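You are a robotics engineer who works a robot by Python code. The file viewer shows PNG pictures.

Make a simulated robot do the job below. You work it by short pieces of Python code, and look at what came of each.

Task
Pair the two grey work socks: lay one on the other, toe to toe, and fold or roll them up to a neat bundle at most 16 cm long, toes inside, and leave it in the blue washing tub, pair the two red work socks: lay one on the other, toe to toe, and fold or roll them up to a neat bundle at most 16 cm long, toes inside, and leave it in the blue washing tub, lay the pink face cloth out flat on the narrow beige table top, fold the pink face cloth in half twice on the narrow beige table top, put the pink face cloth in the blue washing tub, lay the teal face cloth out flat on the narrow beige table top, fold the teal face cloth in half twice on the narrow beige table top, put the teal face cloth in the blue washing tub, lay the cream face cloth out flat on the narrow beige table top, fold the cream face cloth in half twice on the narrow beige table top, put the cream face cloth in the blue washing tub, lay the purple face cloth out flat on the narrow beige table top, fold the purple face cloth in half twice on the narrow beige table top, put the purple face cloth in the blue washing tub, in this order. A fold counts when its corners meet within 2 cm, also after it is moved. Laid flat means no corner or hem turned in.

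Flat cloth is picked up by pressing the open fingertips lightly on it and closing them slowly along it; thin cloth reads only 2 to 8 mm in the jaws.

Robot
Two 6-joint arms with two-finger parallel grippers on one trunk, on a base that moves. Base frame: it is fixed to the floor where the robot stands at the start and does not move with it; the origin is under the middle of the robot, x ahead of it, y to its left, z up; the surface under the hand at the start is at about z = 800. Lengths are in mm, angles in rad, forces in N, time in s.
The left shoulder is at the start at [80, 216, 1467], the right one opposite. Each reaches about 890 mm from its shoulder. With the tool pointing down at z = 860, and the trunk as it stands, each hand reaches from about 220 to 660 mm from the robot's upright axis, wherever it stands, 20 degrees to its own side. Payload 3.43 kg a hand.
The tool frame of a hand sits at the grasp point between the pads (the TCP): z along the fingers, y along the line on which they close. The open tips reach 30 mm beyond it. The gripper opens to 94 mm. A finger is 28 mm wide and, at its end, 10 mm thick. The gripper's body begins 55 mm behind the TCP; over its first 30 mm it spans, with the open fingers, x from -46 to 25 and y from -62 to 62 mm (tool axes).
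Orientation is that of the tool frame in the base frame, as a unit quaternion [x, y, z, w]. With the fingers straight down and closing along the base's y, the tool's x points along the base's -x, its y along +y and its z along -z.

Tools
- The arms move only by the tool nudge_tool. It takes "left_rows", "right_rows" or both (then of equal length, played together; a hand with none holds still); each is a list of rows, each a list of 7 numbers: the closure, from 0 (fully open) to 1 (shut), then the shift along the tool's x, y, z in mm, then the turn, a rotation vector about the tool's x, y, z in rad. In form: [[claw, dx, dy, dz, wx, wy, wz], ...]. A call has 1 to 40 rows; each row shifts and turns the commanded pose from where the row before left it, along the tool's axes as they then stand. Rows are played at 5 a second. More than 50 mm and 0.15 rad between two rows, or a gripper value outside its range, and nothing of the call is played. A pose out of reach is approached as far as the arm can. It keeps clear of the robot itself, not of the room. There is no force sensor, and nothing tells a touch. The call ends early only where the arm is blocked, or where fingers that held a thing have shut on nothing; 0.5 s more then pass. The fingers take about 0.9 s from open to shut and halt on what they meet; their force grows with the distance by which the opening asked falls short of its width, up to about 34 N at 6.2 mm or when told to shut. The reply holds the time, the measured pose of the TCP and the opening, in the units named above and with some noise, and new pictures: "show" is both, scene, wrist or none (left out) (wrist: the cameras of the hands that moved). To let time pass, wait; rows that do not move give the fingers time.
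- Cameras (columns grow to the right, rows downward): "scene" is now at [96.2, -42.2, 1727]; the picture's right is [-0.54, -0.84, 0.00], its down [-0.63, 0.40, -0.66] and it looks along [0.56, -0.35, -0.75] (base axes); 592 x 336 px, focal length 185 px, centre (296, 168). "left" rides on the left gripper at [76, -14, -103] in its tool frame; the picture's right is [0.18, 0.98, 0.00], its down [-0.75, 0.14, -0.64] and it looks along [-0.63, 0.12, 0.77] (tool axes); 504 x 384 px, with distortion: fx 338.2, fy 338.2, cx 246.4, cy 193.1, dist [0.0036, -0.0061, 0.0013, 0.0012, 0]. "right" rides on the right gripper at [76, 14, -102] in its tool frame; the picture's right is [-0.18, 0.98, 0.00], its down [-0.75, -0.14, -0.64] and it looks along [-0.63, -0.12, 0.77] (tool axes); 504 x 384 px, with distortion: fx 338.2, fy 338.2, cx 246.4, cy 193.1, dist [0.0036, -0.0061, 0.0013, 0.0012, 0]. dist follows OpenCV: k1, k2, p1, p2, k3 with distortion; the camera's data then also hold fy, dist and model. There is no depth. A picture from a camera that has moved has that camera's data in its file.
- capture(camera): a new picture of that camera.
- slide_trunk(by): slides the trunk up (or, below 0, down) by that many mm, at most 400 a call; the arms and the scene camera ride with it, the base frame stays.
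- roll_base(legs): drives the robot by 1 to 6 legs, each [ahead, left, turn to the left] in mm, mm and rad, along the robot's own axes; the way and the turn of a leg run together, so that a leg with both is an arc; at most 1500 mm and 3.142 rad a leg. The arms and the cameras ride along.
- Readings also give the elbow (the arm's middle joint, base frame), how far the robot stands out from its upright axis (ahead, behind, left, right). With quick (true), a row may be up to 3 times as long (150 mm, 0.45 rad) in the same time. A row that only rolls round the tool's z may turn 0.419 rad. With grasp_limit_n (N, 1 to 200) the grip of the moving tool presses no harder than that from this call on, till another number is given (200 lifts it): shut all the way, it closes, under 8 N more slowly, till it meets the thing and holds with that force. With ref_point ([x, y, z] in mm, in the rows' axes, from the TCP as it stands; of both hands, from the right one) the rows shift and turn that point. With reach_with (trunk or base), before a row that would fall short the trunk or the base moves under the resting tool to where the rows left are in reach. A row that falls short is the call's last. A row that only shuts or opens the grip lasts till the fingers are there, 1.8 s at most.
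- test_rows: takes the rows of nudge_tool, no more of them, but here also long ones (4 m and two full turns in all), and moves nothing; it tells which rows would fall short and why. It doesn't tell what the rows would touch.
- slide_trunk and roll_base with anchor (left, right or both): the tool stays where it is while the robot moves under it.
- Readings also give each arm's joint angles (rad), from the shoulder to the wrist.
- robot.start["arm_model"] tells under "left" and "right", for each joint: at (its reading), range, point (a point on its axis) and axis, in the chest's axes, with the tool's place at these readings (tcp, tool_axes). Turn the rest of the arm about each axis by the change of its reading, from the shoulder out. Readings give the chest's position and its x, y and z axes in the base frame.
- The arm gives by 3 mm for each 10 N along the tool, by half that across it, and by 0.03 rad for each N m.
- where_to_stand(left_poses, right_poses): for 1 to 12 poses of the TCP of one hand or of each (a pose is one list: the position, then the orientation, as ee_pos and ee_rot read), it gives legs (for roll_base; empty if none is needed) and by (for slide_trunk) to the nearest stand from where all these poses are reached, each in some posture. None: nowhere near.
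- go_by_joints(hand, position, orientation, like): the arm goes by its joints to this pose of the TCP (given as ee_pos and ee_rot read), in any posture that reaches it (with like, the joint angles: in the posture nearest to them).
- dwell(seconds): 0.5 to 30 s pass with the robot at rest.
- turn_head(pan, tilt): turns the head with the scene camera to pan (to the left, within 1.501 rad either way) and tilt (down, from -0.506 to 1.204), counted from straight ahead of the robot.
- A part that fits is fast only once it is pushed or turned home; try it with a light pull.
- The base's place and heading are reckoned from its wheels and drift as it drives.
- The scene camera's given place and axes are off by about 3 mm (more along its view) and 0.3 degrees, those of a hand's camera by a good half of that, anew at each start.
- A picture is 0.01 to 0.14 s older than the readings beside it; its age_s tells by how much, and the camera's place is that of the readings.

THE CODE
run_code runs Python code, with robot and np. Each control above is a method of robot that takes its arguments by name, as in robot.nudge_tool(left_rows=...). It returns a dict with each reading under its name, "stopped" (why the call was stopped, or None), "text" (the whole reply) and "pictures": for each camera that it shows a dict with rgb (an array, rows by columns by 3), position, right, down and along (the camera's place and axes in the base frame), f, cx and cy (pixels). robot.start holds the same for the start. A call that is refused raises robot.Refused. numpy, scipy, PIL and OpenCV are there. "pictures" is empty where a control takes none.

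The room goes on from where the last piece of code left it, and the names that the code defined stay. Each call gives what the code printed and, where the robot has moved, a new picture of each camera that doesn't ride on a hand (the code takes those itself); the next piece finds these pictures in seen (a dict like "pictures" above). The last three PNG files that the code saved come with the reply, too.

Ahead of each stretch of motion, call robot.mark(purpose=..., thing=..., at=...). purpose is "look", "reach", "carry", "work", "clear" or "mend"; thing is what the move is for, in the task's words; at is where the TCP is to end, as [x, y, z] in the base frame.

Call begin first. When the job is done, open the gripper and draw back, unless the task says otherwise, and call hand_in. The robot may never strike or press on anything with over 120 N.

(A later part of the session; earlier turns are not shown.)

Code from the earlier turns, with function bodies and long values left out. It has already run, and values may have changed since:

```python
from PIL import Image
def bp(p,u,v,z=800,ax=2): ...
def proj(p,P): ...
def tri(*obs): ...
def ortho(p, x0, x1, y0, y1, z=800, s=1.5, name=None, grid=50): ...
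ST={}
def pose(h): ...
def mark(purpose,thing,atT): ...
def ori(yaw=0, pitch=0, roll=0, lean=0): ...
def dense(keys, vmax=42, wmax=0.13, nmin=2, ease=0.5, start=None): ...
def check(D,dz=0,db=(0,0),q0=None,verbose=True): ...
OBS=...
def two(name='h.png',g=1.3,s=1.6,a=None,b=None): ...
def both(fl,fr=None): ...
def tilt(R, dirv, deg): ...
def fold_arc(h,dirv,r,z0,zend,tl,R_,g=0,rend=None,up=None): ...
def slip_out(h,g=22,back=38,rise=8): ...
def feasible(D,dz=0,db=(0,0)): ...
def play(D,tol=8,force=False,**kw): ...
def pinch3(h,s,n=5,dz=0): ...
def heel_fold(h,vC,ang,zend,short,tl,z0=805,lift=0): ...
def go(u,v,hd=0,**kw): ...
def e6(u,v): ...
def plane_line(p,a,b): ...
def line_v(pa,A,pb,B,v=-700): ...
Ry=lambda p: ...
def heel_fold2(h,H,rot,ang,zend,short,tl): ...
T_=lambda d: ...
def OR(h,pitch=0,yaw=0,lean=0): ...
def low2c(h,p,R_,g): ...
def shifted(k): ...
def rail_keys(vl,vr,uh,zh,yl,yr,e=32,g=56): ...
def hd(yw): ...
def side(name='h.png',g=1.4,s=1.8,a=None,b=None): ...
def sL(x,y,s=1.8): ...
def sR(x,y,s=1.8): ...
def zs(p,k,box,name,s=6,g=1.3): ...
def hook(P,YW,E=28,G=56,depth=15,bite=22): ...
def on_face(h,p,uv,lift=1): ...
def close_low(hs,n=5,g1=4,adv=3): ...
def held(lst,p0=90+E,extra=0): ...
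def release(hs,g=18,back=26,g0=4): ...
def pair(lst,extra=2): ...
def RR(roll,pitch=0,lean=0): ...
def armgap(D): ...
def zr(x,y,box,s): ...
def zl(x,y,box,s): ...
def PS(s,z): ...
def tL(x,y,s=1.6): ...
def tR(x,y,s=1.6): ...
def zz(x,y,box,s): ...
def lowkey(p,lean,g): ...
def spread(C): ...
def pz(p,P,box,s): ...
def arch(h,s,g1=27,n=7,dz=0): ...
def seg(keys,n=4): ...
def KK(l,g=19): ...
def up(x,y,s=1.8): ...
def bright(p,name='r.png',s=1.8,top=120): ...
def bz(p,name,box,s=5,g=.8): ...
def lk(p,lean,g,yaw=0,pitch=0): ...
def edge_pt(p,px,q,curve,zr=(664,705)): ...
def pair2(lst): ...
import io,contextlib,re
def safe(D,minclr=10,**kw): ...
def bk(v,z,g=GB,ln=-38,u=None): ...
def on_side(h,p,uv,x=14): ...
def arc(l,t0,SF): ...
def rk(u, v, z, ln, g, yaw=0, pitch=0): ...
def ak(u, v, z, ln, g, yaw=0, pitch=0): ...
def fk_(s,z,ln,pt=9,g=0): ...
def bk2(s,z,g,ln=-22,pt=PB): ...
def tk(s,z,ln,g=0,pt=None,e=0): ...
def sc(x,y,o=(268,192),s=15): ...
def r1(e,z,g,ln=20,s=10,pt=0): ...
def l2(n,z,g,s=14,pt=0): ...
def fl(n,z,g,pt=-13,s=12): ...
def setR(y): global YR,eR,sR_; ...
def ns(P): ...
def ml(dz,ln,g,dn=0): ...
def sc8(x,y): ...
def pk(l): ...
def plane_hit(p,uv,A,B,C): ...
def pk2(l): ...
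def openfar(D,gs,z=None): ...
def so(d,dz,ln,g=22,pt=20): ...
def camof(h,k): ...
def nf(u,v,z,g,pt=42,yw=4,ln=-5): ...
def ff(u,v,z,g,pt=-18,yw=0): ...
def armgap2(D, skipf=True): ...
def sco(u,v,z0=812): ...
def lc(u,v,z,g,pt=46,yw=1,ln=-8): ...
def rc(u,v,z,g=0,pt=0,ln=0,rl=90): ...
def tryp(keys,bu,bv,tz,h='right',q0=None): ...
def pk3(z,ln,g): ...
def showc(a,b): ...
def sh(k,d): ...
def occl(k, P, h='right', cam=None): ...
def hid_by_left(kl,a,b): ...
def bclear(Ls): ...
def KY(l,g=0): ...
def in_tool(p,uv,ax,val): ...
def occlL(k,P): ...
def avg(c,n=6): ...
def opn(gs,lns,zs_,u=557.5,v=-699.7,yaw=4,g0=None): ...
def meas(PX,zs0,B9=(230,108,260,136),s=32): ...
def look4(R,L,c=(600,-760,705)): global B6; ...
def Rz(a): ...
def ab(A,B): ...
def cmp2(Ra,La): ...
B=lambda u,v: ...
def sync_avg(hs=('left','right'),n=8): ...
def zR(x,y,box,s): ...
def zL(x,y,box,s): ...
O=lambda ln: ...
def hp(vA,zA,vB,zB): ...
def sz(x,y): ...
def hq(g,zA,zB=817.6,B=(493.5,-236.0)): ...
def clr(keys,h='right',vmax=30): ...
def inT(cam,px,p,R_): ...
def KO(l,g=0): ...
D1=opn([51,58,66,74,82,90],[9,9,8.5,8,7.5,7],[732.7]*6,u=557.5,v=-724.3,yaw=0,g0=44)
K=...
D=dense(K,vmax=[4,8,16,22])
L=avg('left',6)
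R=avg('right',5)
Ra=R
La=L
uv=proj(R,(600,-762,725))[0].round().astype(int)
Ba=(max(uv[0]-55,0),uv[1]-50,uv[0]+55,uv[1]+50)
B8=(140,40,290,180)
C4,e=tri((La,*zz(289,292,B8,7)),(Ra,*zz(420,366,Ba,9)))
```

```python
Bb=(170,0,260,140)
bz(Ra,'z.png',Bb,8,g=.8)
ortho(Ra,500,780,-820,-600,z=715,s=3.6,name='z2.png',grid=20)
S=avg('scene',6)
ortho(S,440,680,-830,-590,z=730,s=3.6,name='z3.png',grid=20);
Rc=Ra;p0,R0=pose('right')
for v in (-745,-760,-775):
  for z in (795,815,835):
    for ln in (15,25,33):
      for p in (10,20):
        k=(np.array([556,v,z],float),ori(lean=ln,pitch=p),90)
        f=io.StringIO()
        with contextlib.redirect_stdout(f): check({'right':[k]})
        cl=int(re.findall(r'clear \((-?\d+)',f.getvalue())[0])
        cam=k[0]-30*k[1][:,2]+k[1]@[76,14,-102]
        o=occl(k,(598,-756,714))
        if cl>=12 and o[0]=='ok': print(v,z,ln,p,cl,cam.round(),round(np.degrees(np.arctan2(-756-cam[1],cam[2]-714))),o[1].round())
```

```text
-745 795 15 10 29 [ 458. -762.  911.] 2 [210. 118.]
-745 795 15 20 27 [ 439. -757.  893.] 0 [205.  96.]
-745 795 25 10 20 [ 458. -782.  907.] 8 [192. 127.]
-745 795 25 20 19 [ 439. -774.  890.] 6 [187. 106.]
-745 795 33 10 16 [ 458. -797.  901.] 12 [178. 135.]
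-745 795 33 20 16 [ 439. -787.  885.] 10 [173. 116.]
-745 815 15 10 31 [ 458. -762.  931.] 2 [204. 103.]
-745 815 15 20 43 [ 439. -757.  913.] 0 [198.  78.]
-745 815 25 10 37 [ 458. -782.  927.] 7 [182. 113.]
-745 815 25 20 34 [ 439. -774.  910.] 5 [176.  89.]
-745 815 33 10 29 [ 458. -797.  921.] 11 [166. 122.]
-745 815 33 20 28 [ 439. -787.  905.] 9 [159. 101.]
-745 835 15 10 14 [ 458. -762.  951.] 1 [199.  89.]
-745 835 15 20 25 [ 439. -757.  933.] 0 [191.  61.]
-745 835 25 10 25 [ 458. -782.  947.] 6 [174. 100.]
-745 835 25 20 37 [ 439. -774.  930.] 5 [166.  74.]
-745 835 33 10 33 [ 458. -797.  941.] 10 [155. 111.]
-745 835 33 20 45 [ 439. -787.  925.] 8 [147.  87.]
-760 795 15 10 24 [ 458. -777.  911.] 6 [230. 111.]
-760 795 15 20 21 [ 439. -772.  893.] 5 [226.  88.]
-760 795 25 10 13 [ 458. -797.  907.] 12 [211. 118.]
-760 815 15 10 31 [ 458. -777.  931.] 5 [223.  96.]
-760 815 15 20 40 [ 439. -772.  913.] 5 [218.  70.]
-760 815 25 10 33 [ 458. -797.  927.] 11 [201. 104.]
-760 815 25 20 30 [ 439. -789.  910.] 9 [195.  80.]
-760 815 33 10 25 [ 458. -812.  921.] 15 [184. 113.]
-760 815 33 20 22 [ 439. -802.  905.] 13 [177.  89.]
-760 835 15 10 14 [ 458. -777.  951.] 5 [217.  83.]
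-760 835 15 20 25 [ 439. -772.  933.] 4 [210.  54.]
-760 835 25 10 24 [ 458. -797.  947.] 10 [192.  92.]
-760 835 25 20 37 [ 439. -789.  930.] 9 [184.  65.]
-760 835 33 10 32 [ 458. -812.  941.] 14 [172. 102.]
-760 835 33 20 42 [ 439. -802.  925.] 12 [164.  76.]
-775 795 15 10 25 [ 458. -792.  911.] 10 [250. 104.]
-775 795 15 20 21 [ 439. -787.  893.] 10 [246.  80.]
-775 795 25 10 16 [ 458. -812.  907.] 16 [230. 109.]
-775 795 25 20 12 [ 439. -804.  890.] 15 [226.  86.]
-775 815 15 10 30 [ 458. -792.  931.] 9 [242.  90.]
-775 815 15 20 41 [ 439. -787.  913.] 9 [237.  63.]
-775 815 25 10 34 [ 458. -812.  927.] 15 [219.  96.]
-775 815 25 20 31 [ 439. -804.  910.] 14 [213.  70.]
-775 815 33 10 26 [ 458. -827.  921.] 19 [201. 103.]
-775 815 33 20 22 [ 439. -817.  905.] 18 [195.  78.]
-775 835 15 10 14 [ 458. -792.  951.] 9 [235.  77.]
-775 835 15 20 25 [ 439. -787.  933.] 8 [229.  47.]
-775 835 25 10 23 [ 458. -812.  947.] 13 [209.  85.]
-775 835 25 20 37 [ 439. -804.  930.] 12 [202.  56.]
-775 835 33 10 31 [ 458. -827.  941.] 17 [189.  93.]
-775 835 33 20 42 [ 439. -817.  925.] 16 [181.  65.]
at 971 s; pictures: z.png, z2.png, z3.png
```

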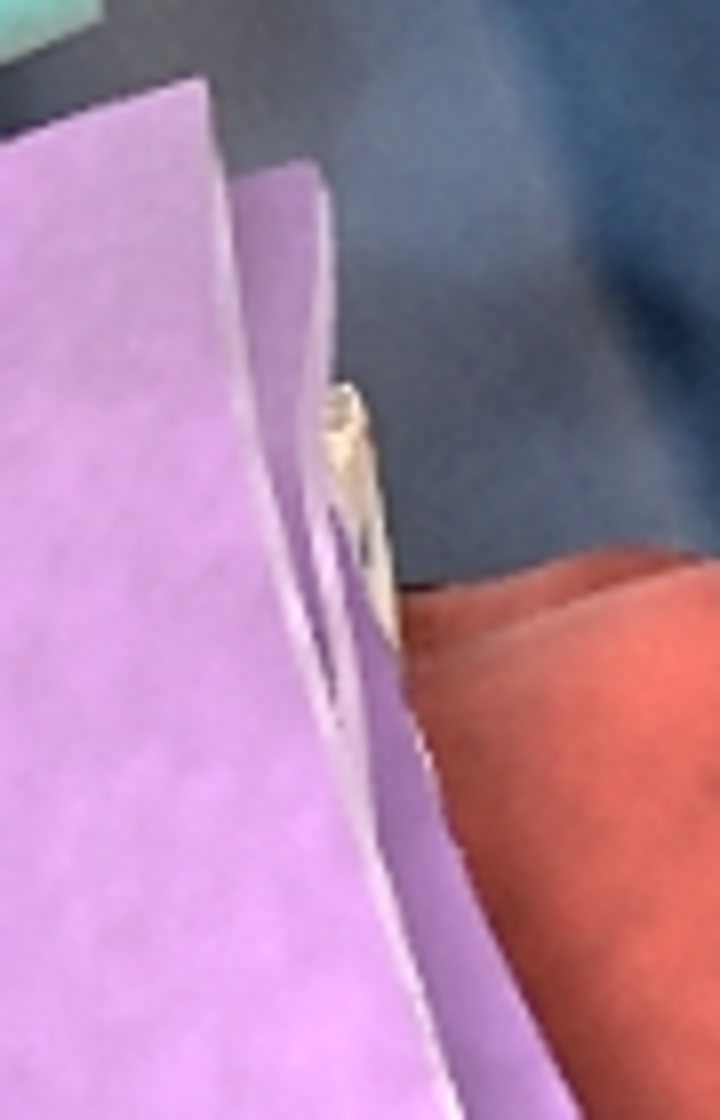

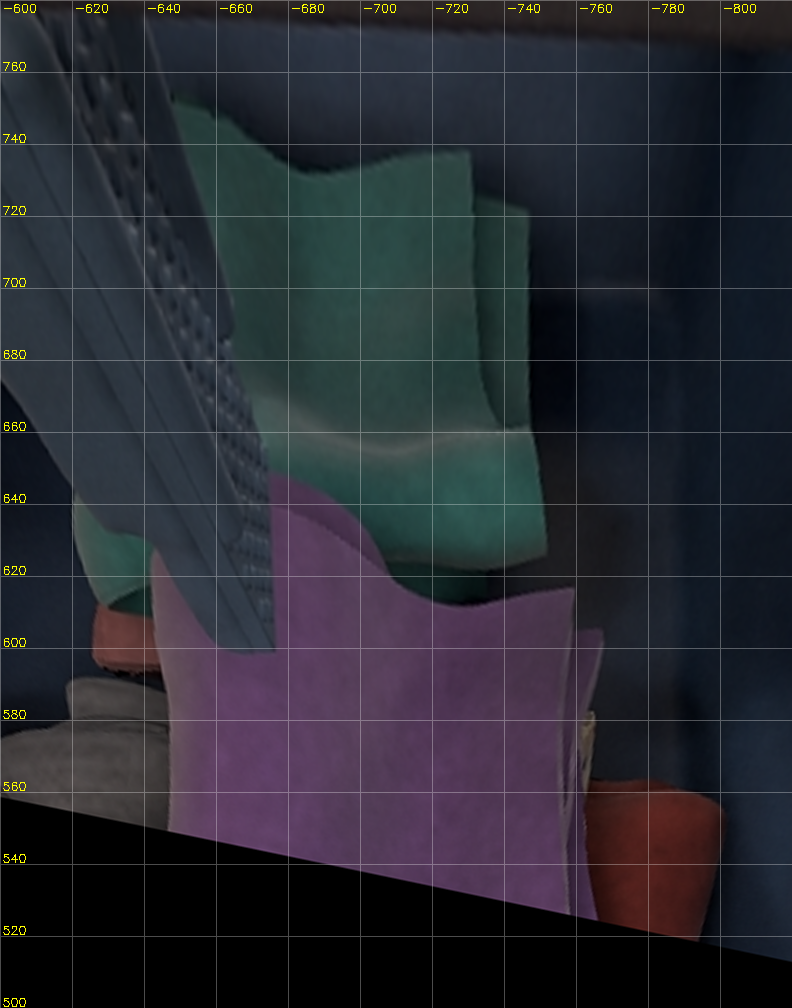

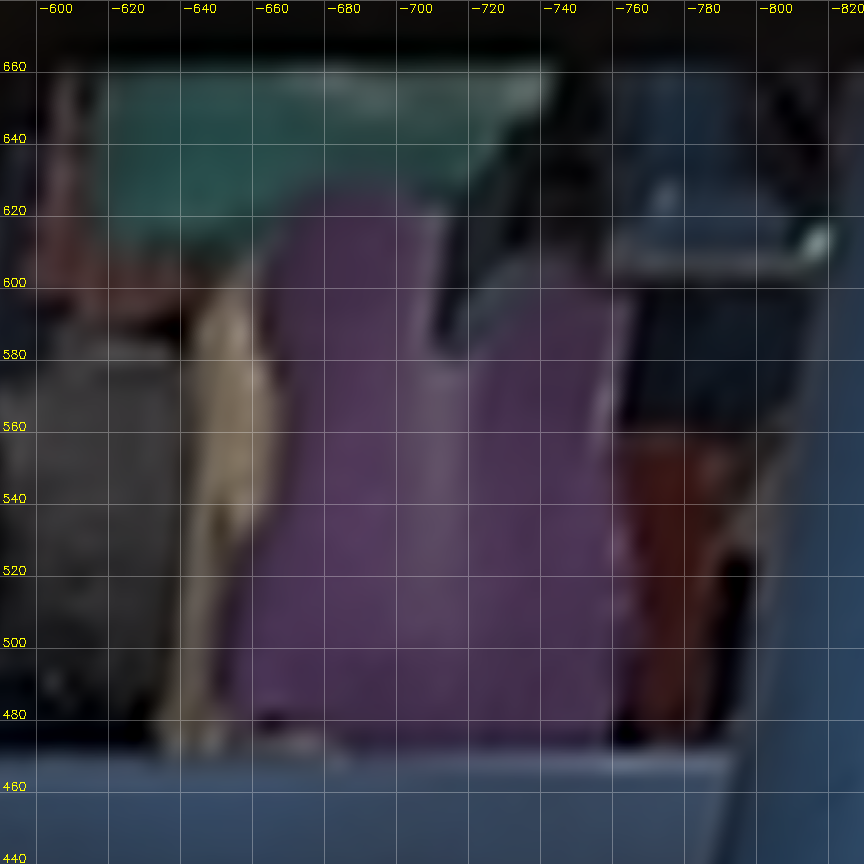

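```python
a=S['rgb'][170:260,305:455].astype(float);a=(255*np.clip(a/np.percentile(a,97),0,1)**.6).astype(np.uint8)
Image.fromarray(a).resize((150*8,90*8),Image.BICUBIC).save('z.png')
bz(La,'z2.png',(0,0,504,384),2,g=.5)
bz(Ra,'z3.png',(0,0,504,384),2,g=.5)
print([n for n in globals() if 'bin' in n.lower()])
```

```text
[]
at 971 s; pictures: z.png, z2.png, z3.png
```

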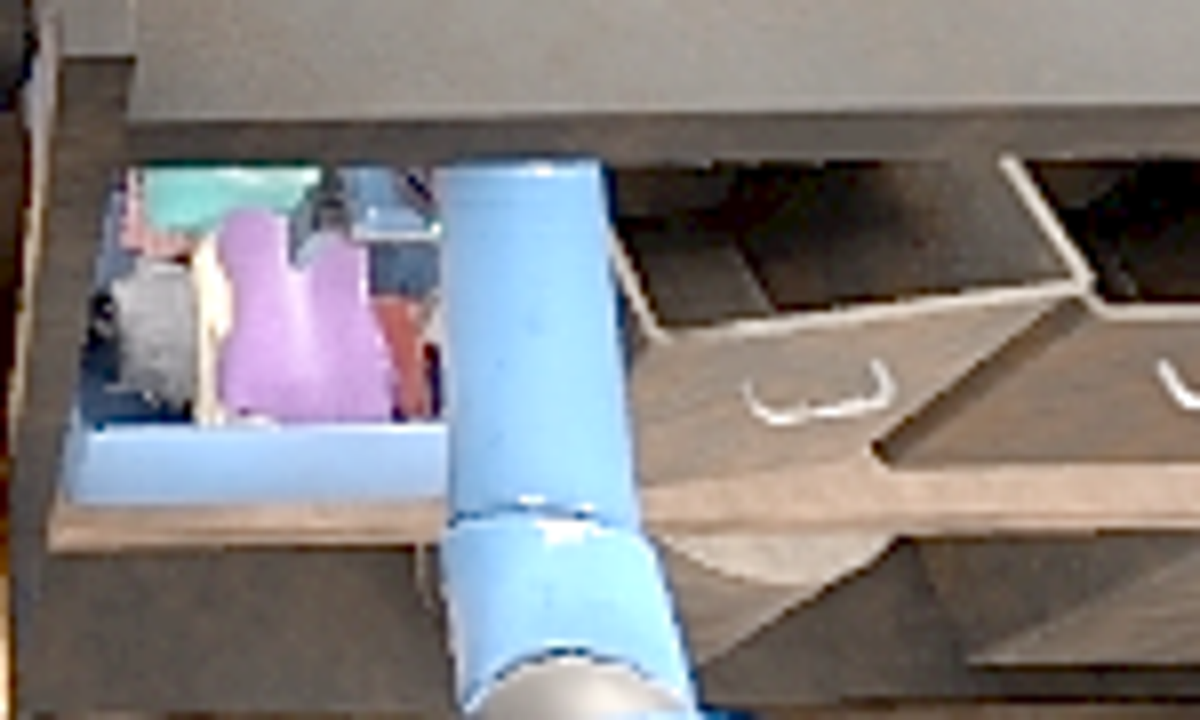

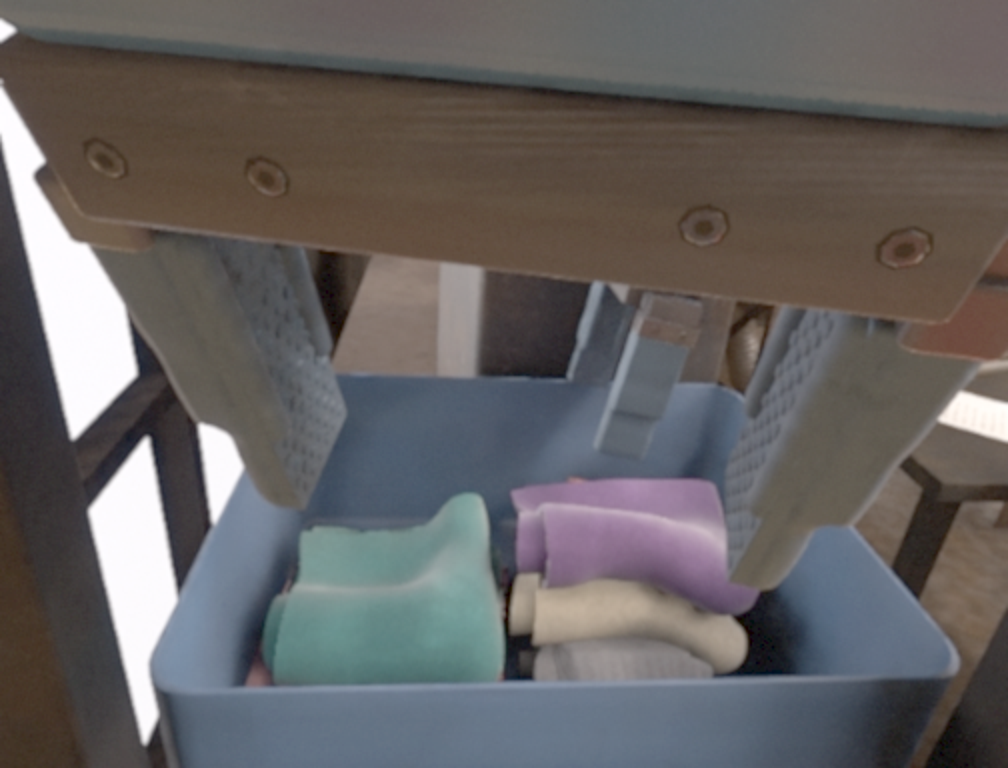

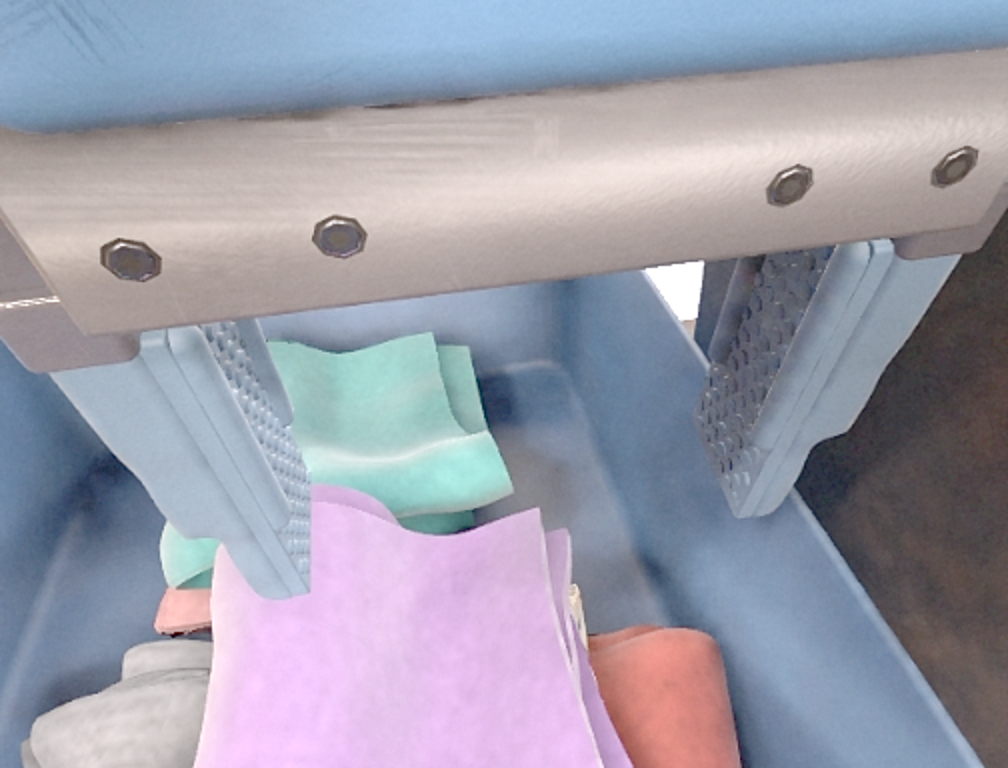

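```python
def s8(x,y): return (305+(x+.5)/8-.5,170+(y+.5)/8-.5)
print('bottom FR',bp(S,*s8(878,455),652).round())
for z in (860,880,900,920,940):
    print(z,'FR',bp(S,*s8(1085,287),z).round(),'FL',bp(S,*s8(657,337),z).round(),'left',bp(S,*s8(612,238),z).round())
```

```text
bottom FR [  480. -1113.   652.]
860 FR [  501. -1137.   860.] FL [ 470. -878.  860.] left [ 533. -871.  860.]
880 FR [  491. -1120.   880.] FL [ 461. -868.  880.] left [ 522. -860.  880.]
900 FR [  481. -1103.   900.] FL [ 451. -857.  900.] left [ 511. -850.  900.]
920 FR [  470. -1086.   920.] FL [ 442. -847.  920.] left [ 501. -840.  920.]
940 FR [  460. -1069.   940.] FL [ 433. -836.  940.] left [ 490. -829.  940.]
at 971 s; pictures: none, as the robot has not moved
```

```python
uv=proj(Ra,(748,-740,700))[0].round().astype(int);print(uv)
Bt=(uv[0]-35,uv[1]-40,uv[0]+35,uv[1]+25)
bz(Ra,'z.png',Bt,14,g=.8)
uv=proj(La,(748,-740,700))[0].round().astype(int);print(uv)
Bu=(uv[0]-30,uv[1]-35,uv[0]+30,uv[1]+20)
bz(La,'z2.png',Bu,16,g=.7)
```

```text
[277 213]
[355 115]
at 971 s; pictures: z.png, z2.png
```

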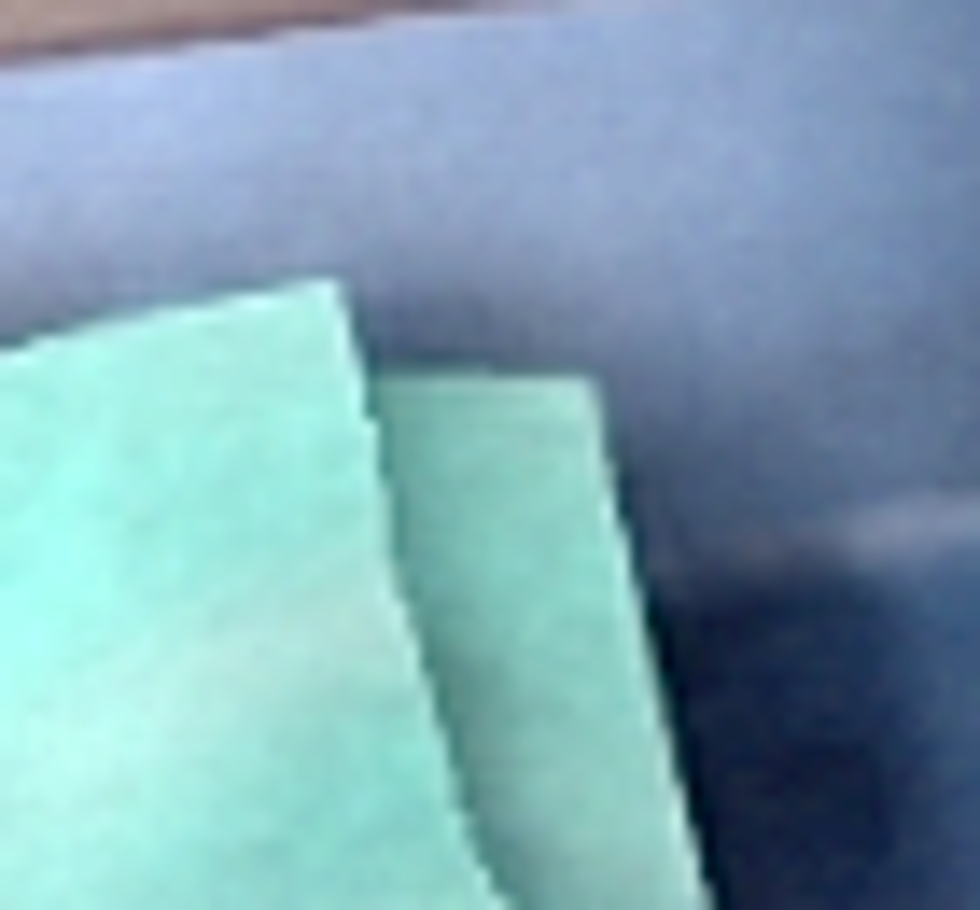

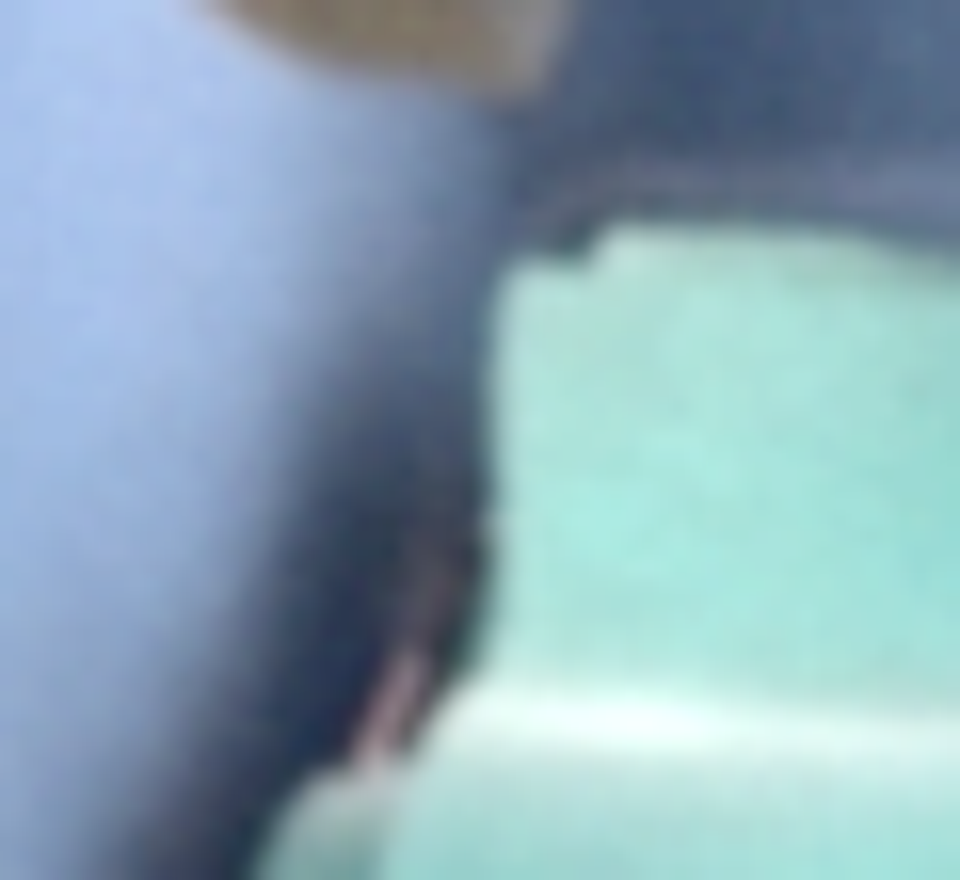

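```python
T4,e=tri((La,*zz(503,257,Bu,16)),(Ra,*zz(341,277,Bt,14)));print(T4.round(1),e)
T3,e=tri((La,*zz(603,220,Bu,16)),(Ra,*zz(596,376,Bt,14)));print(T3.round(1),e)
spread([T4,T3])
Tn,e=tri((La,503-478/2,383-495/2),(Ra,503-512/2,383-492/2));print('near corner',Tn.round(),e)
```

```text
[ 743.1 -731.   712. ] [array([-0.2, -0.4]), array([-0.1,  0.5])]
[ 739.  -748.2  702.5] [array([-0.2, -0.4]), array([-0.1,  0.5])]
xy
 [[ 0. 18.]
 [18.  0.]] 
3d
 [[ 0. 20.]
 [20.  0.]]
near corner [ 625. -753.  722.] [array([-2.3, -2.8]), array([-1.9,  6.3])]
at 971 s; pictures: none, as the robot has not moved
```

```python
for v in (-825,-835,-845): print('bin far edge',bp(La,503-440/2,383-300/2,v,1).round(),bp(La,503-478/2,383-300/2,v,1).round())
for z in (670,680,690): print('teal low near corner',bp(Ra,503-472/2,383-520/2,z).round())
for z in (660,670,680): print('pink',bp(Ra,503-160/2,383-630/2,z).round(), bp(La,*zz(400,660,Bu,16),z).round())
print(robot.start['arm_model']['right'] if 0 else [j['range'] for j in robot.start['arm_model']['right']['joints']] if 'joints' in robot.start['arm_model']['right'] else list(robot.start['arm_model']['right']))
```

```text
bin far edge [ 660. -825.  841.] [ 633. -825.  842.]
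bin far edge [ 660. -835.  837.] [ 633. -835.  839.]
bin far edge [ 660. -845.  834.] [ 633. -845.  835.]
teal low near corner [ 652. -735.  670.]
teal low near corner [ 644. -735.  680.]
teal low near corner [ 636. -735.  690.]
pink [ 633. -599.  660.] [ 757. -742.  660.]
pink [ 626. -604.  670.] [ 754. -731.  670.]
pink [ 620. -610.  680.] [ 751. -720.  680.]
['at', 'range', 'point', 'axis', 'slides', 'tcp', 'tool_axes']
at 971 s; pictures: none, as the robot has not moved
```

```python
OBS.append(('bin',(448,-1110,650),(668,-836,902)))
def clrk(keys,h='right',dz=0,q0=None):
    f=io.StringIO()
    with contextlib.redirect_stdout(f): res=check({h:keys},dz=dz,q0=q0)
    s=f.getvalue()
    return float(re.findall(r'ik err max ([\d.]+)',s)[0]),int(re.findall(r'clear \((-?\d+)',s)[0]),re.findall(r"clear \(.*?\)",s)[0],res[h]
PT=np.array([738,-735,688.]);PP=np.array([597,-756,711.])
def rimok(cam,P):
    if cam[1]>-814: return True
    f=(-814-P[1])/(cam[1]-P[1]);return P[2]+f*(cam[2]-P[2])>787
rng=np.random.default_rng(1);out=[]
import time;t0_=time.time();n=0
while time.time()-t0_<100:
    k=(np.array([rng.uniform(640,760),rng.uniform(-800,-730),rng.uniform(750,840)]),ori(roll=rng.uniform(70,135),pitch=rng.uniform(10,50),lean=rng.uniform(-20,25)),90)
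    cam=k[0]-30*k[1][:,2]+k[1]@[76,14,-102]
    ang=np.degrees(np.arctan2(PT[1]-cam[1],cam[2]-PT[2]))
    if ang<24 or not rimok(cam,PT) or cam[0]<640: continue
    if occl(k,PT)[0]!='ok': continue
    op=occl(k,PP)[0]
    n+=1
    for dz in (0,-60,-120):
        q0={'right':list(np.array(ST['right_joint angles'])+[0,0,0,0,0,0,0])}
        e,c,s,q=clrk([k],dz=dz)
        if e<.5 and c>=10 and bclear([k])[0]>=10:
            out.append((ang,op,dz,k,cam,c,s,q));break
print(n,len(out))
out.sort(key=lambda x:-x[0])
for o in out[:25]:
    print(round(o[0]),o[1],o[2],o[3][0].round(),o[3][1][:,2].round(2),o[3][1][:,0].round(2),'cam',o[4].round(),o[6],o[7].round(1))
```

```text
2354 5
30 finger -120 [ 714. -767.  762.] [ 0.19  0.07 -0.98] [ 0.39 -0.92  0.01] cam [ 705. -852.  889.] clear (12, 'bin', 31) [ 0.2  0.8  0.   0.7  0.1 -1.4 -2.2]
28 ok -120 [ 705. -768.  825.] [ 0.25  0.19 -0.95] [ 0.14 -0.98 -0.15] cam [ 669. -868.  935.] clear (13, 'bin', 32) [ 0.2  0.7  0.   1.1  0.2 -1.6 -1.9]
28 ok -120 [ 711. -788.  817.] [ 0.18  0.03 -0.98] [ 0.11 -0.99 -0.01] cam [ 683. -869.  943.] clear (12, 'bin', 30) [ 0.2  0.8  0.   0.9  0.1 -1.5 -1.9]
27 finger -60 [ 700. -783.  817.] [ 0.33  0.02 -0.94] [ 0.21 -0.98  0.05] cam [ 658. -862.  941.] clear (12, 'bin', 30) [ 0.2  0.6  0.   1.   0.1 -1.3 -2. ]
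25 ok -120 [ 699. -771.  824.] [ 0.24  0.07 -0.97] [ 0.06 -1.   -0.05] cam [ 658. -857.  944.] clear (21, 'topshelf', 17) [ 0.2  0.7  0.   1.1  0.1 -1.6 -1.8]
at 971 s; pictures: none, as the robot has not moved
```

```python
def binok(cam,P):
    X=P+np.linspace(0,1,200)[:,None]*(cam-P)
    return not((X[:,0]>448)&(X[:,0]<665)&(X[:,1]<-843)&(X[:,2]<899)).any()
out=[];t0_=time.time();n=0
while time.time()-t0_<100:
    k=(np.array([rng.uniform(540,680),rng.uniform(-810,-730),rng.uniform(790,870)]),ori(roll=rng.uniform(15,90),pitch=rng.uniform(10,50),lean=rng.uniform(-15,25)),90)
    cam=k[0]-30*k[1][:,2]+k[1]@[76,14,-102]
    ang=np.degrees(np.arctan2(PT[1]-cam[1],cam[2]-PT[2]))
    if ang<22 or not rimok(cam,PT) or not binok(cam,PT) or not binok(cam,PP): continue
    if occl(k,PT)[0]!='ok' or occl(k,PP)[0]!='ok': continue
    n+=1
    e,c,s,q=clrk([k])
    if e<.5 and c>=12 and bclear([k])[0]>=12: out.append((ang,c,k,cam,s,q))
print(n,len(out))
out.sort(key=lambda x:-x[1])
for o in out[:25]:
    print(round(o[0]),o[2][0].round(),o[2][1][:,2].round(2),o[2][1][:,0].round(2),'cam',o[3].round(),o[4],bclear([o[2]])[:2],occl(o[2],PT)[1].round(),occl(o[2],PP)[1].round())
```

```text
12491 0
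at 971 s; pictures: none, as the robot has not moved
```

```python
from scipy.optimize import minimize
def mk(x): return (np.array(x[:3],float),ori(roll=x[3],pitch=x[4],lean=x[5]),90)
def score(x,dz,amin=23,pr=False):
    k=mk(x);cam=k[0]-30*k[1][:,2]+k[1]@[76,14,-102]
    ang=np.degrees(np.arctan2(PT[1]-cam[1],cam[2]-PT[2]))
    e,c,s,q=clrk([k],dz=dz);b=bclear([k])
    pen=max(0,amin-ang)*5+e*3+(0 if occl(k,PT)[0]=='ok' else 30)+(0 if occl(k,PP)[0]=='ok' else 30)+(0 if binok(cam,PT) and binok(cam,PP) else 30)
    if pr: print(dz,np.round(x),'ang',round(ang),'cam',cam.round(),s,b[:2],'pen',round(pen,1),occl(k,PT)[1].round(),occl(k,PP)[1].round(),q.round(2))
    return -min(c,b[0],30)+pen
for dz in (0,-60,-120):
    best=None
    for rep in range(3):
        x=np.array([rng.uniform(570,640),-780,rng.uniform(820,860),rng.uniform(40,80),rng.uniform(25,40),rng.uniform(0,10)]);fx=score(x,dz);sg=np.array([20,10,10,10,6,6.])
        for it in range(700):
            y=x+sg*rng.normal(size=6)*rng.choice([1,.3,.1]);fy=score(y,dz)
            if fy<=fx:x,fx=y,fy
        score(x,dz,pr=True)
```

```text
0 [ 468. -726.  800.   74.   43.   11.] ang 23 cam [ 353. -808.  859.] clear (41, 'tubF', 35) (14, 'tubF') pen 0.0 [134.  38.] [171.   6.] [ 0.33 -0.29  0.    1.78  0.48 -0.86 -1.74]
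0 [ 615. -814.  811.   85.   18.  -17.] ang 24 cam [ 555. -850.  947.] clear (16, 'bin', 39) (0, 'bin') pen 0.0 [191. 186.] [331. 170.] [ 0.15  0.33  0.    1.25 -0.25 -1.23 -1.63]
0 [ 272. -837.  901.    3.   28.   23.] ang 23 cam [ 142. -860.  979.] clear (174, 'bin', 33) (94, 'bin') pen 0.0 [272. 156.] [263. 131.] [ 1.23 -0.27  0.    2.15  0.65 -1.99 -0.95]
-60 [ 297. -849.  866.   73.   49.   -9.] ang 35 cam [ 174. -907.  936.] clear (137, 'bin', 33) (80, 'bin') pen 0.0 [200. 112.] [228. 112.] [ 1.28 -0.58  0.    2.3   0.79 -1.36 -2.65]
-60 [ 295. -773.  796.  177.  108.   78.] ang 37 cam [ 146. -807.  785.] clear (179, 'tubF', 35) (77, 'tubF') pen 0.0 [331.  99.] [331.  96.] [-1.31 -0.73  0.    1.49 -1.58 -1.65  0.66]
-60 [ 571. -810.  832.   86.   26.  -14.] ang 24 cam [ 495. -856.  957.] clear (16, 'bin', 39) (0, 'tubR') pen 0.0 [188. 153.] [299. 148.] [ 0.2   0.13  0.    1.75 -0.13 -1.38 -1.76]
-120 [ 306. -810.  803.   26.   68.    0.] ang 45 cam [ 156. -831.  785.] clear (154, 'bin', 33) (64, 'bin') pen 0.0 [282.  35.] [284.  36.] [ 1.48 -0.62  0.    2.12  1.18 -1.46 -2.06]
-120 [ 568. -736.  770.   43.   43.   13.] ang 23 cam [ 430. -789.  812.] clear (14, 'bin', 27) (14, 'tubR') pen 0.0 [191.  87.] [209.  28.] [ 0.28 -0.03  0.    1.81  0.4  -1.12 -0.99]
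-120 [ 302. -790.  779.   94.   41.  -19.] ang 25 cam [ 208. -832.  892.] clear (135, 'bin', 37) (84, 'tubF') pen 0.0 [57. 87.] [87. 90.] [ 0.65 -0.78  0.    2.34  0.27 -0.82 -2.51]
at 971 s; pictures: none, as the robot has not moved
```

```python
def wallok(cam,P,m=4):
    X=P+np.linspace(0,1,400)[:,None]*(cam-P)
    out_=(X[:,0]<452)|(X[:,1]<-812)|((X[:,0]<470)&(X[:,1]<-795)&(np.hypot(X[:,0]-470,X[:,1]+795)>18))
    i=np.argmax(out_);return (not out_.any()) or X[i,2]>783+m
PT=np.array([738,-735,682.]);PP=np.array([597,-756,703.])
def score(x,pr=False):
    k=mk(x);cam=k[0]-30*k[1][:,2]+k[1]@[76,14,-102]
    ang=np.degrees(np.arctan2(PT[1]-cam[1],cam[2]-PT[2]));ang2=np.degrees(np.arctan2(PP[1]-cam[1],cam[2]-PP[2]))
    e,c,s,q=clrk([k]);b=bclear([k])
    pen=e*3+3*max(0,16-min(c,b[0]))
    for P in (PT,PP,PP+[0,0,28],PT+[0,0,30]):
        o,uv=occl(k,P);pen+=(0 if o=='ok' else 20)+max(0,22-uv[1])*.5
    pen+=(0 if binok(cam,PT) and binok(cam,PP) else 30)+(0 if wallok(cam,PT) and wallok(cam,PP) else 30)
    if pr: print(np.round(x),'ang',round(ang),round(ang2),'cam',cam.round(),s,b[:2],'pen',round(pen,1),occl(k,PT)[1].round(),occl(k,PP)[1].round(),q.round(2))
    return -(ang+ang2)/2+pen+np.linalg.norm(cam-PP)*.08
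res=[]
for x0 in ([468,-760,810,60,43,5],[440,-770,815,30,45,10],[420,-760,800,75,35,5],[470,-780,820,10,48,15]):
    x=np.array(x0,float);fx=score(x);sg=np.array([20,10,10,10,6,6.])
    for it in range(1500):
        y=x+sg*rng.normal(size=6)*rng.choice([1,.3,.1]);fy=score(y)
        if fy<=fx:x,fx=y,fy
    score(x,pr=True);res.append((fx,x))
```

```text
[ 568. -769.  796.   62.   66.   -5.] ang 36 34 cam [ 428. -828.  811.] clear (1, 'bin', 32) (0, 'bin') pen 48.0 [302.  39.] [375.  28.] [ 0.28 -0.11  0.    1.36  1.1  -0.25 -2.37]
[ 361. -790.  740.   75.   43.   56.] ang 75 81 cam [ 247. -891.  724.] clear (65, 'bin', 33) (18, 'tubF') pen 30.0 [88. 68.] [114.  78.] [ 1.12 -0.04  0.    1.09  1.07 -1.58 -2.33]
[ 379. -771.  805.   72.   15.   22.] ang 35 34 cam [ 309. -879.  888.] clear (36, 'bin', 37) (16, 'tubF') pen 0.0 [ 14. 144.] [ 60. 113.] [ 0.64 -0.16  0.    1.81  0.47 -1.65 -1.81]
[ 421. -798.  774.   36.   57.   31.] ang 49 50 cam [ 272. -833.  768.] clear (28, 'bin', 33) (16, 'tubfloor') pen 30.0 [226.  59.] [234.  52.] [ 0.9  -0.24  0.    1.45  1.19 -1.11 -1.76]
at 971 s; pictures: none, as the robot has not moved
```

```python
out=[]
for C in [(400,-828,820),(370,-840,834),(340,-852,848),(310,-864,862)]:
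    C=np.array(C,float);print(C,wallok(C,PT),wallok(C,PP),binok(C,PT),np.degrees(np.arctan2(PT[1]-C[1],C[2]-PT[2])).round(),np.degrees(np.arctan2(PP[1]-C[1],C[2]-PP[2])).round())
    best=[]
    for yaw in (0,15,30):
      for roll in range(-20,101,15):
        for pitch in range(20,71,8):
            for lean in (-15,0,15):
                Rk=ori(yaw=yaw,roll=roll,pitch=pitch,lean=lean);k=(C-Rk@[76,14,-132],Rk,90)
                ok=True
                for P in (PT,PP,PP+[0,0,28],PT+[0,0,30]):
                    o,uv=occl(k,P)
                    if o!='ok' or uv[1]<18: ok=False;break
                if not ok: continue
                b=bclear([k])
                if b[0]<12: continue
                e,c,s,q=clrk([k])
                if e<.5: best.append((min(c,b[0]),yaw,roll,pitch,lean,k[0].round(),s,b[:2],occl(k,PP)[1].round(),q.round(2)))
    best.sort(key=lambda x:-x[0])
    for b in best[:5]: print('  ',b)
```

```text
[ 400. -828.  820.] True False True 34.0 32.0
[ 370. -840.  834.] True False True 35.0 33.0
[ 340. -852.  848.] True False True 35.0 34.0
   (-2, 15, 10, 28, 15, array([ 461., -799.,  770.]), "clear (-2, 'bin', 20)", (20, 'bin'), array([235., 156.]), array([ 0.6 ,  0.  ,  0.  ,  1.5 ,  0.54, -1.39, -1.04]))
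   (-2, 30, -5, 36, 15, array([ 461., -786.,  782.]), "clear (-2, 'bin', 20)", (23, 'tubF'), array([203., 142.]), array([ 0.65,  0.03,  0.  ,  1.45,  0.68, -1.47, -1.06]))
[ 310. -864.  862.] True False True 36.0 34.0
   (-1, 30, 10, 52, 15, array([ 439., -784.,  842.]), "clear (-1, 'bin', 33)", (13, 'tubF'), array([147.,  23.]), array([ 0.81, -0.1 ,  0.  ,  1.65,  0.93, -1.53, -1.41]))
at 971 s; pictures: none, as the robot has not moved
```

```python
OBS[-1]=('bin',(448,-1110,650),(560,-845,902));OBS.append(('bin2',(560,-1110,650),(668,-836,902)))
PP=np.array([597,-756,708.]);PT=np.array([738,-735,684.])
for C in [(380,-836,836),(350,-848,850),(320,-860,864),(290,-872,880)]:
    C=np.array(C,float);print(C,wallok(C,PT),wallok(C,PP),binok(C,PT),np.degrees(np.arctan2(PT[1]-C[1],C[2]-PT[2])).round(),np.degrees(np.arctan2(PP[1]-C[1],C[2]-PP[2])).round())
    best=[]
    for roll in range(0,111,10):
        for pitch in range(5,71,5):
            for lean in range(-20,41,10):
              for g in (92,):
                Rk=ori(roll=roll,pitch=pitch,lean=lean);k=(C-Rk@[76,14,-132],Rk,g)
                ok=True
                for P in (PT,PP,PP+[0,0,22],PT+[0,0,28]):
                    o,uv=occl(k,P)
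                    if o!='ok' or uv[1]<14 or uv[0]<20: ok=False;break
                if not ok: continue
                b=bclear([k])
                if b[0]<8: continue
                e,c,s,q=clrk([k])
                if e<.5: best.append((min(c,b[0]),roll,pitch,lean,k[0].round(),s,b[:2],occl(k,PP)[1].round(),occl(k,PT)[1].round(),q.round(2)))
    best.sort(key=lambda x:-x[0])
    for b in best[:5]: print('  ',b)
```

```text
[ 380. -836.  836.] True True True 34.0 32.0
[ 350. -848.  850.] True True True 34.0 33.0
   (-2, 30, 25, 20, array([ 472., -793.,  775.]), "clear (-2, 'bin', 20)", (15, 'tubR'), array([229., 145.]), array([214., 184.]), array([ 0.56, -0.01,  0.  ,  1.53,  0.53, -1.34, -1.09]))
   (-2, 30, 25, 30, array([ 472., -781.,  786.]), "clear (-2, 'bin', 20)", (15, 'tubF'), array([198., 131.]), array([188., 173.]), array([ 0.61,  0.03,  0.  ,  1.48,  0.67, -1.43, -1.09]))
   (-2, 40, 20, 20, array([ 458., -778.,  768.]), "clear (-2, 'bin', 26)", (12, 'tubF'), array([186., 167.]), array([165., 205.]), array([ 0.52, -0.02,  0.  ,  1.54,  0.47, -1.39, -1.21]))
   (-2, 40, 25, 20, array([ 467., -781.,  777.]), "clear (-2, 'bin', 26)", (9, 'tubR'), array([198., 140.]), array([176., 177.]), array([ 0.54, -0.04,  0.  ,  1.57,  0.52, -1.33, -1.24]))
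   (-3, 20, 25, 20, array([ 475., -806.,  772.]), "clear (-3, 'bin', 19)", (15, 'tubR'), array([261., 145.]), array([250., 186.]), array([ 0.59,  0.02,  0.  ,  1.49,  0.53, -1.34, -0.94]))
[ 320. -860.  864.] True False True 35.0 34.0
   (-1, 40, 35, 20, array([ 451., -800.,  812.]), "clear (-1, 'bin', 33)", (8, 'bin'), array([224.,  87.]), array([203., 122.]), array([ 0.66, -0.14,  0.  ,  1.72,  0.64, -1.3 , -1.34]))
   (-1, 40, 35, 30, array([ 451., -792.,  823.]), "clear (-1, 'bin', 33)", (12, 'tubR'), array([194.,  67.]), array([178., 105.]), array([ 0.72, -0.1 ,  0.  ,  1.68,  0.77, -1.41, -1.31]))
   (-1, 40, 35, 40, array([ 451., -786.,  835.]), "clear (-1, 'bin', 33)", (12, 'tubF'), array([160.,  49.]), array([151.,  92.]), array([ 0.77, -0.06,  0.  ,  1.61,  0.89, -1.51, -1.28]))
   (-2, 20, 25, 30, array([ 445., -805.,  795.]), "clear (-2, 'bin', 20)", (10, 'bin'), array([230., 139.]), array([226., 177.]), array([ 0.71,  0.  ,  0.  ,  1.53,  0.67, -1.52, -0.98]))
   (-2, 20, 25, 40, array([ 445., -794.,  805.]), "clear (-2, 'bin', 20)", (10, 'tubF'), array([197., 135.]), array([199., 174.]), array([ 0.75,  0.05,  0.  ,  1.45,  0.8 , -1.61, -0.96]))
[ 290. -872.  880.] True False True 35.0 34.0
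   (25, 60, 20, 40, array([ 382., -758.,  836.]), "clear (38, 'bin', 20)", (25, 'tubF'), array([52., 89.]), array([ 30., 125.]), array([ 0.78, -0.11,  0.  ,  1.74,  0.76, -1.79, -1.59]))
   (23, 80, 25, 10, array([ 370., -782.,  786.]), "clear (52, 'bin', 37)", (23, 'tubF'), array([ 86., 111.]), array([ 43., 122.]), array([ 0.63, -0.32,  0.  ,  1.89,  0.4 , -1.31, -2.04]))
   (20, 60, 30, 40, array([ 399., -770.,  849.]), "clear (30, 'bin', 37)", (20, 'tubF'), array([98., 37.]), array([77., 73.]), array([ 0.82, -0.15,  0.  ,  1.77,  0.85, -1.67, -1.61]))
   (19, 70, 25, 30, array([ 381., -763.,  824.]), "clear (46, 'bin', 37)", (19, 'tubF'), array([78., 64.]), array([45., 91.]), array([ 0.75, -0.21,  0.  ,  1.84,  0.67, -1.61, -1.82]))
   (18, 100, 35, 10, array([ 366., -777.,  787.]), "clear (74, 'bin', 37)", (18, 'bin'), array([92., 33.]), array([44., 25.]), array([ 0.71, -0.41,  0.  ,  1.89,  0.56, -1.14, -2.55]))
at 971 s; pictures: none, as the robot has not moved
```

```python
C=np.array([296,-866,882.]);print(wallok(C,PT),wallok(C,PP),binok(C,PT))
best=[]
for roll in range(45,91,5):
    for pitch in range(14,36,3):
        for lean in range(0,41,5):
            Rk=ori(roll=roll,pitch=pitch,lean=lean);k=(C-Rk@[76,14,-132],Rk,92)
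            ok=True
            for P in (PT,PP,PP+[0,0,22],PT+[0,0,28],PT+[0,25,20],PT+[0,-15,-15],PP+[0,-15,-15]):
                o,uv=occl(k,P)
                if o!='ok' or uv[1]<20 or uv[0]<20: ok=False;break
            if not ok: continue
            b=bclear([k])
            if b[0]<14: continue
            e,c,s,q=clrk([k])
            if e<.5: best.append((min(c,b[0]),roll,pitch,lean,k[0].round(),s,b[:2],occl(k,PP)[1].round(),occl(k,PT)[1].round(),q.round(2)))
best.sort(key=lambda x:-x[0])
for b in best[:10]: print('  ',b)
```

```text
True True True
   (21, 75, 20, 10, array([ 372., -778.,  783.]), "clear (49, 'bin', 37)", (21, 'tubF'), array([ 77., 135.]), array([ 34., 153.]), array([ 0.57, -0.28,  0.  ,  1.87,  0.33, -1.39, -1.87]))
   (19, 60, 20, 35, array([ 388., -757.,  828.]), "clear (41, 'bin', 20)", (19, 'tubF'), array([65., 96.]), array([ 42., 132.]), array([ 0.72, -0.13,  0.  ,  1.77,  0.69, -1.72, -1.58]))
   (18, 65, 20, 30, array([ 383., -757.,  819.]), "clear (47, 'bin', 38)", (18, 'tubF'), array([65., 95.]), array([ 35., 127.]), array([ 0.7 , -0.17,  0.  ,  1.81,  0.62, -1.66, -1.69]))
   (17, 55, 29, 40, array([ 408., -767.,  849.]), "clear (24, 'bin', 34)", (17, 'tubF'), array([101.,  49.]), array([84., 88.]), array([ 0.79, -0.13,  0.  ,  1.75,  0.84, -1.67, -1.5 ]))
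   (16, 85, 29, 5, array([ 378., -783.,  783.]), "clear (53, 'bin', 37)", (16, 'tubF'), array([98., 98.]), array([ 52., 104.]), array([ 0.58, -0.36,  0.  ,  1.89,  0.37, -1.16, -2.12]))
   (16, 85, 29, 10, array([ 378., -774.,  791.]), "clear (56, 'bin', 37)", (16, 'tubF'), array([94., 79.]), array([49., 87.]), array([ 0.61, -0.35,  0.  ,  1.9 ,  0.44, -1.24, -2.13]))
   (16, 85, 29, 15, array([ 378., -767.,  799.]), "clear (58, 'bin', 37)", (16, 'tubF'), array([89., 58.]), array([44., 69.]), array([ 0.65, -0.33,  0.  ,  1.9 ,  0.51, -1.32, -2.13]))
   (15, 50, 29, 40, array([ 412., -773.,  847.]), "clear (19, 'bin', 34)", (15, 'tubF'), array([114.,  62.]), array([101., 101.]), array([ 0.8 , -0.11,  0.  ,  1.73,  0.84, -1.67, -1.42]))
   (15, 75, 26, 25, array([ 384., -759.,  817.]), "clear (50, 'bin', 37)", (15, 'tubF'), array([80., 57.]), array([42., 80.]), array([ 0.69, -0.25,  0.  ,  1.87,  0.61, -1.52, -1.9 ]))
   (15, 90, 32, 0, array([ 378., -790.,  777.]), "clear (55, 'bin', 37)", (15, 'tubF'), array([101.,  98.]), array([55., 96.]), array([ 0.56, -0.4 ,  0.  ,  1.88,  0.34, -1.02, -2.24]))
at 971 s; pictures: none, as the robot has not moved
```

```python
Rk=ori(roll=62,pitch=20,lean=33);kv=(C-Rk@[76,14,-132],Rk,92);print(kv[0])
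K={'right':[(np.array([528,-738,822.]),ori(pitch=22,roll=14,lean=5),92),(np.array([465,-733,848.]),ori(pitch=27,roll=36,lean=12),92),(np.array([410,-742,845.]),ori(pitch=24,roll=54,lean=24),92),kv]}
D=dense(K,vmax=30)
print(bclear(D['right']))
assert bclear(D['right'])[0]>=14
mark('look','purple face cloth',kv[0]-30*Rk[:,2])
safe(D,minclr=12)
R=avg('right',12);Rb=R
bz(R,'h.png',(0,0,504,384),2,g=.6)
uv=proj(R,PP+[0,0,8])[0].round().astype(int);Bp=(max(uv[0]-40,0),uv[1]-35,max(uv[0]-40,0)+80,uv[1]+35);bz(R,'z.png',Bp,12,g=.7)
uv=proj(R,PT+[0,0,12])[0].round().astype(int);Bt2=(max(uv[0]-35,0),uv[1]-35,max(uv[0]-35,0)+70,uv[1]+30);bz(R,'z2.png',Bt2,14,g=.7)
```

```text
[ 386.29053085 -756.62634835  824.71977335]
(0, 'tubF', 3, 88, 55)
Traceback (most recent call last):
  File "code556", line 5, in <module>
    assert bclear(D['right'])[0]>=14
           ^^^^^^^^^^^^^^^^^^^^^^^^^
AssertionError
at 971 s; pictures: none, as the robot has not moved
```

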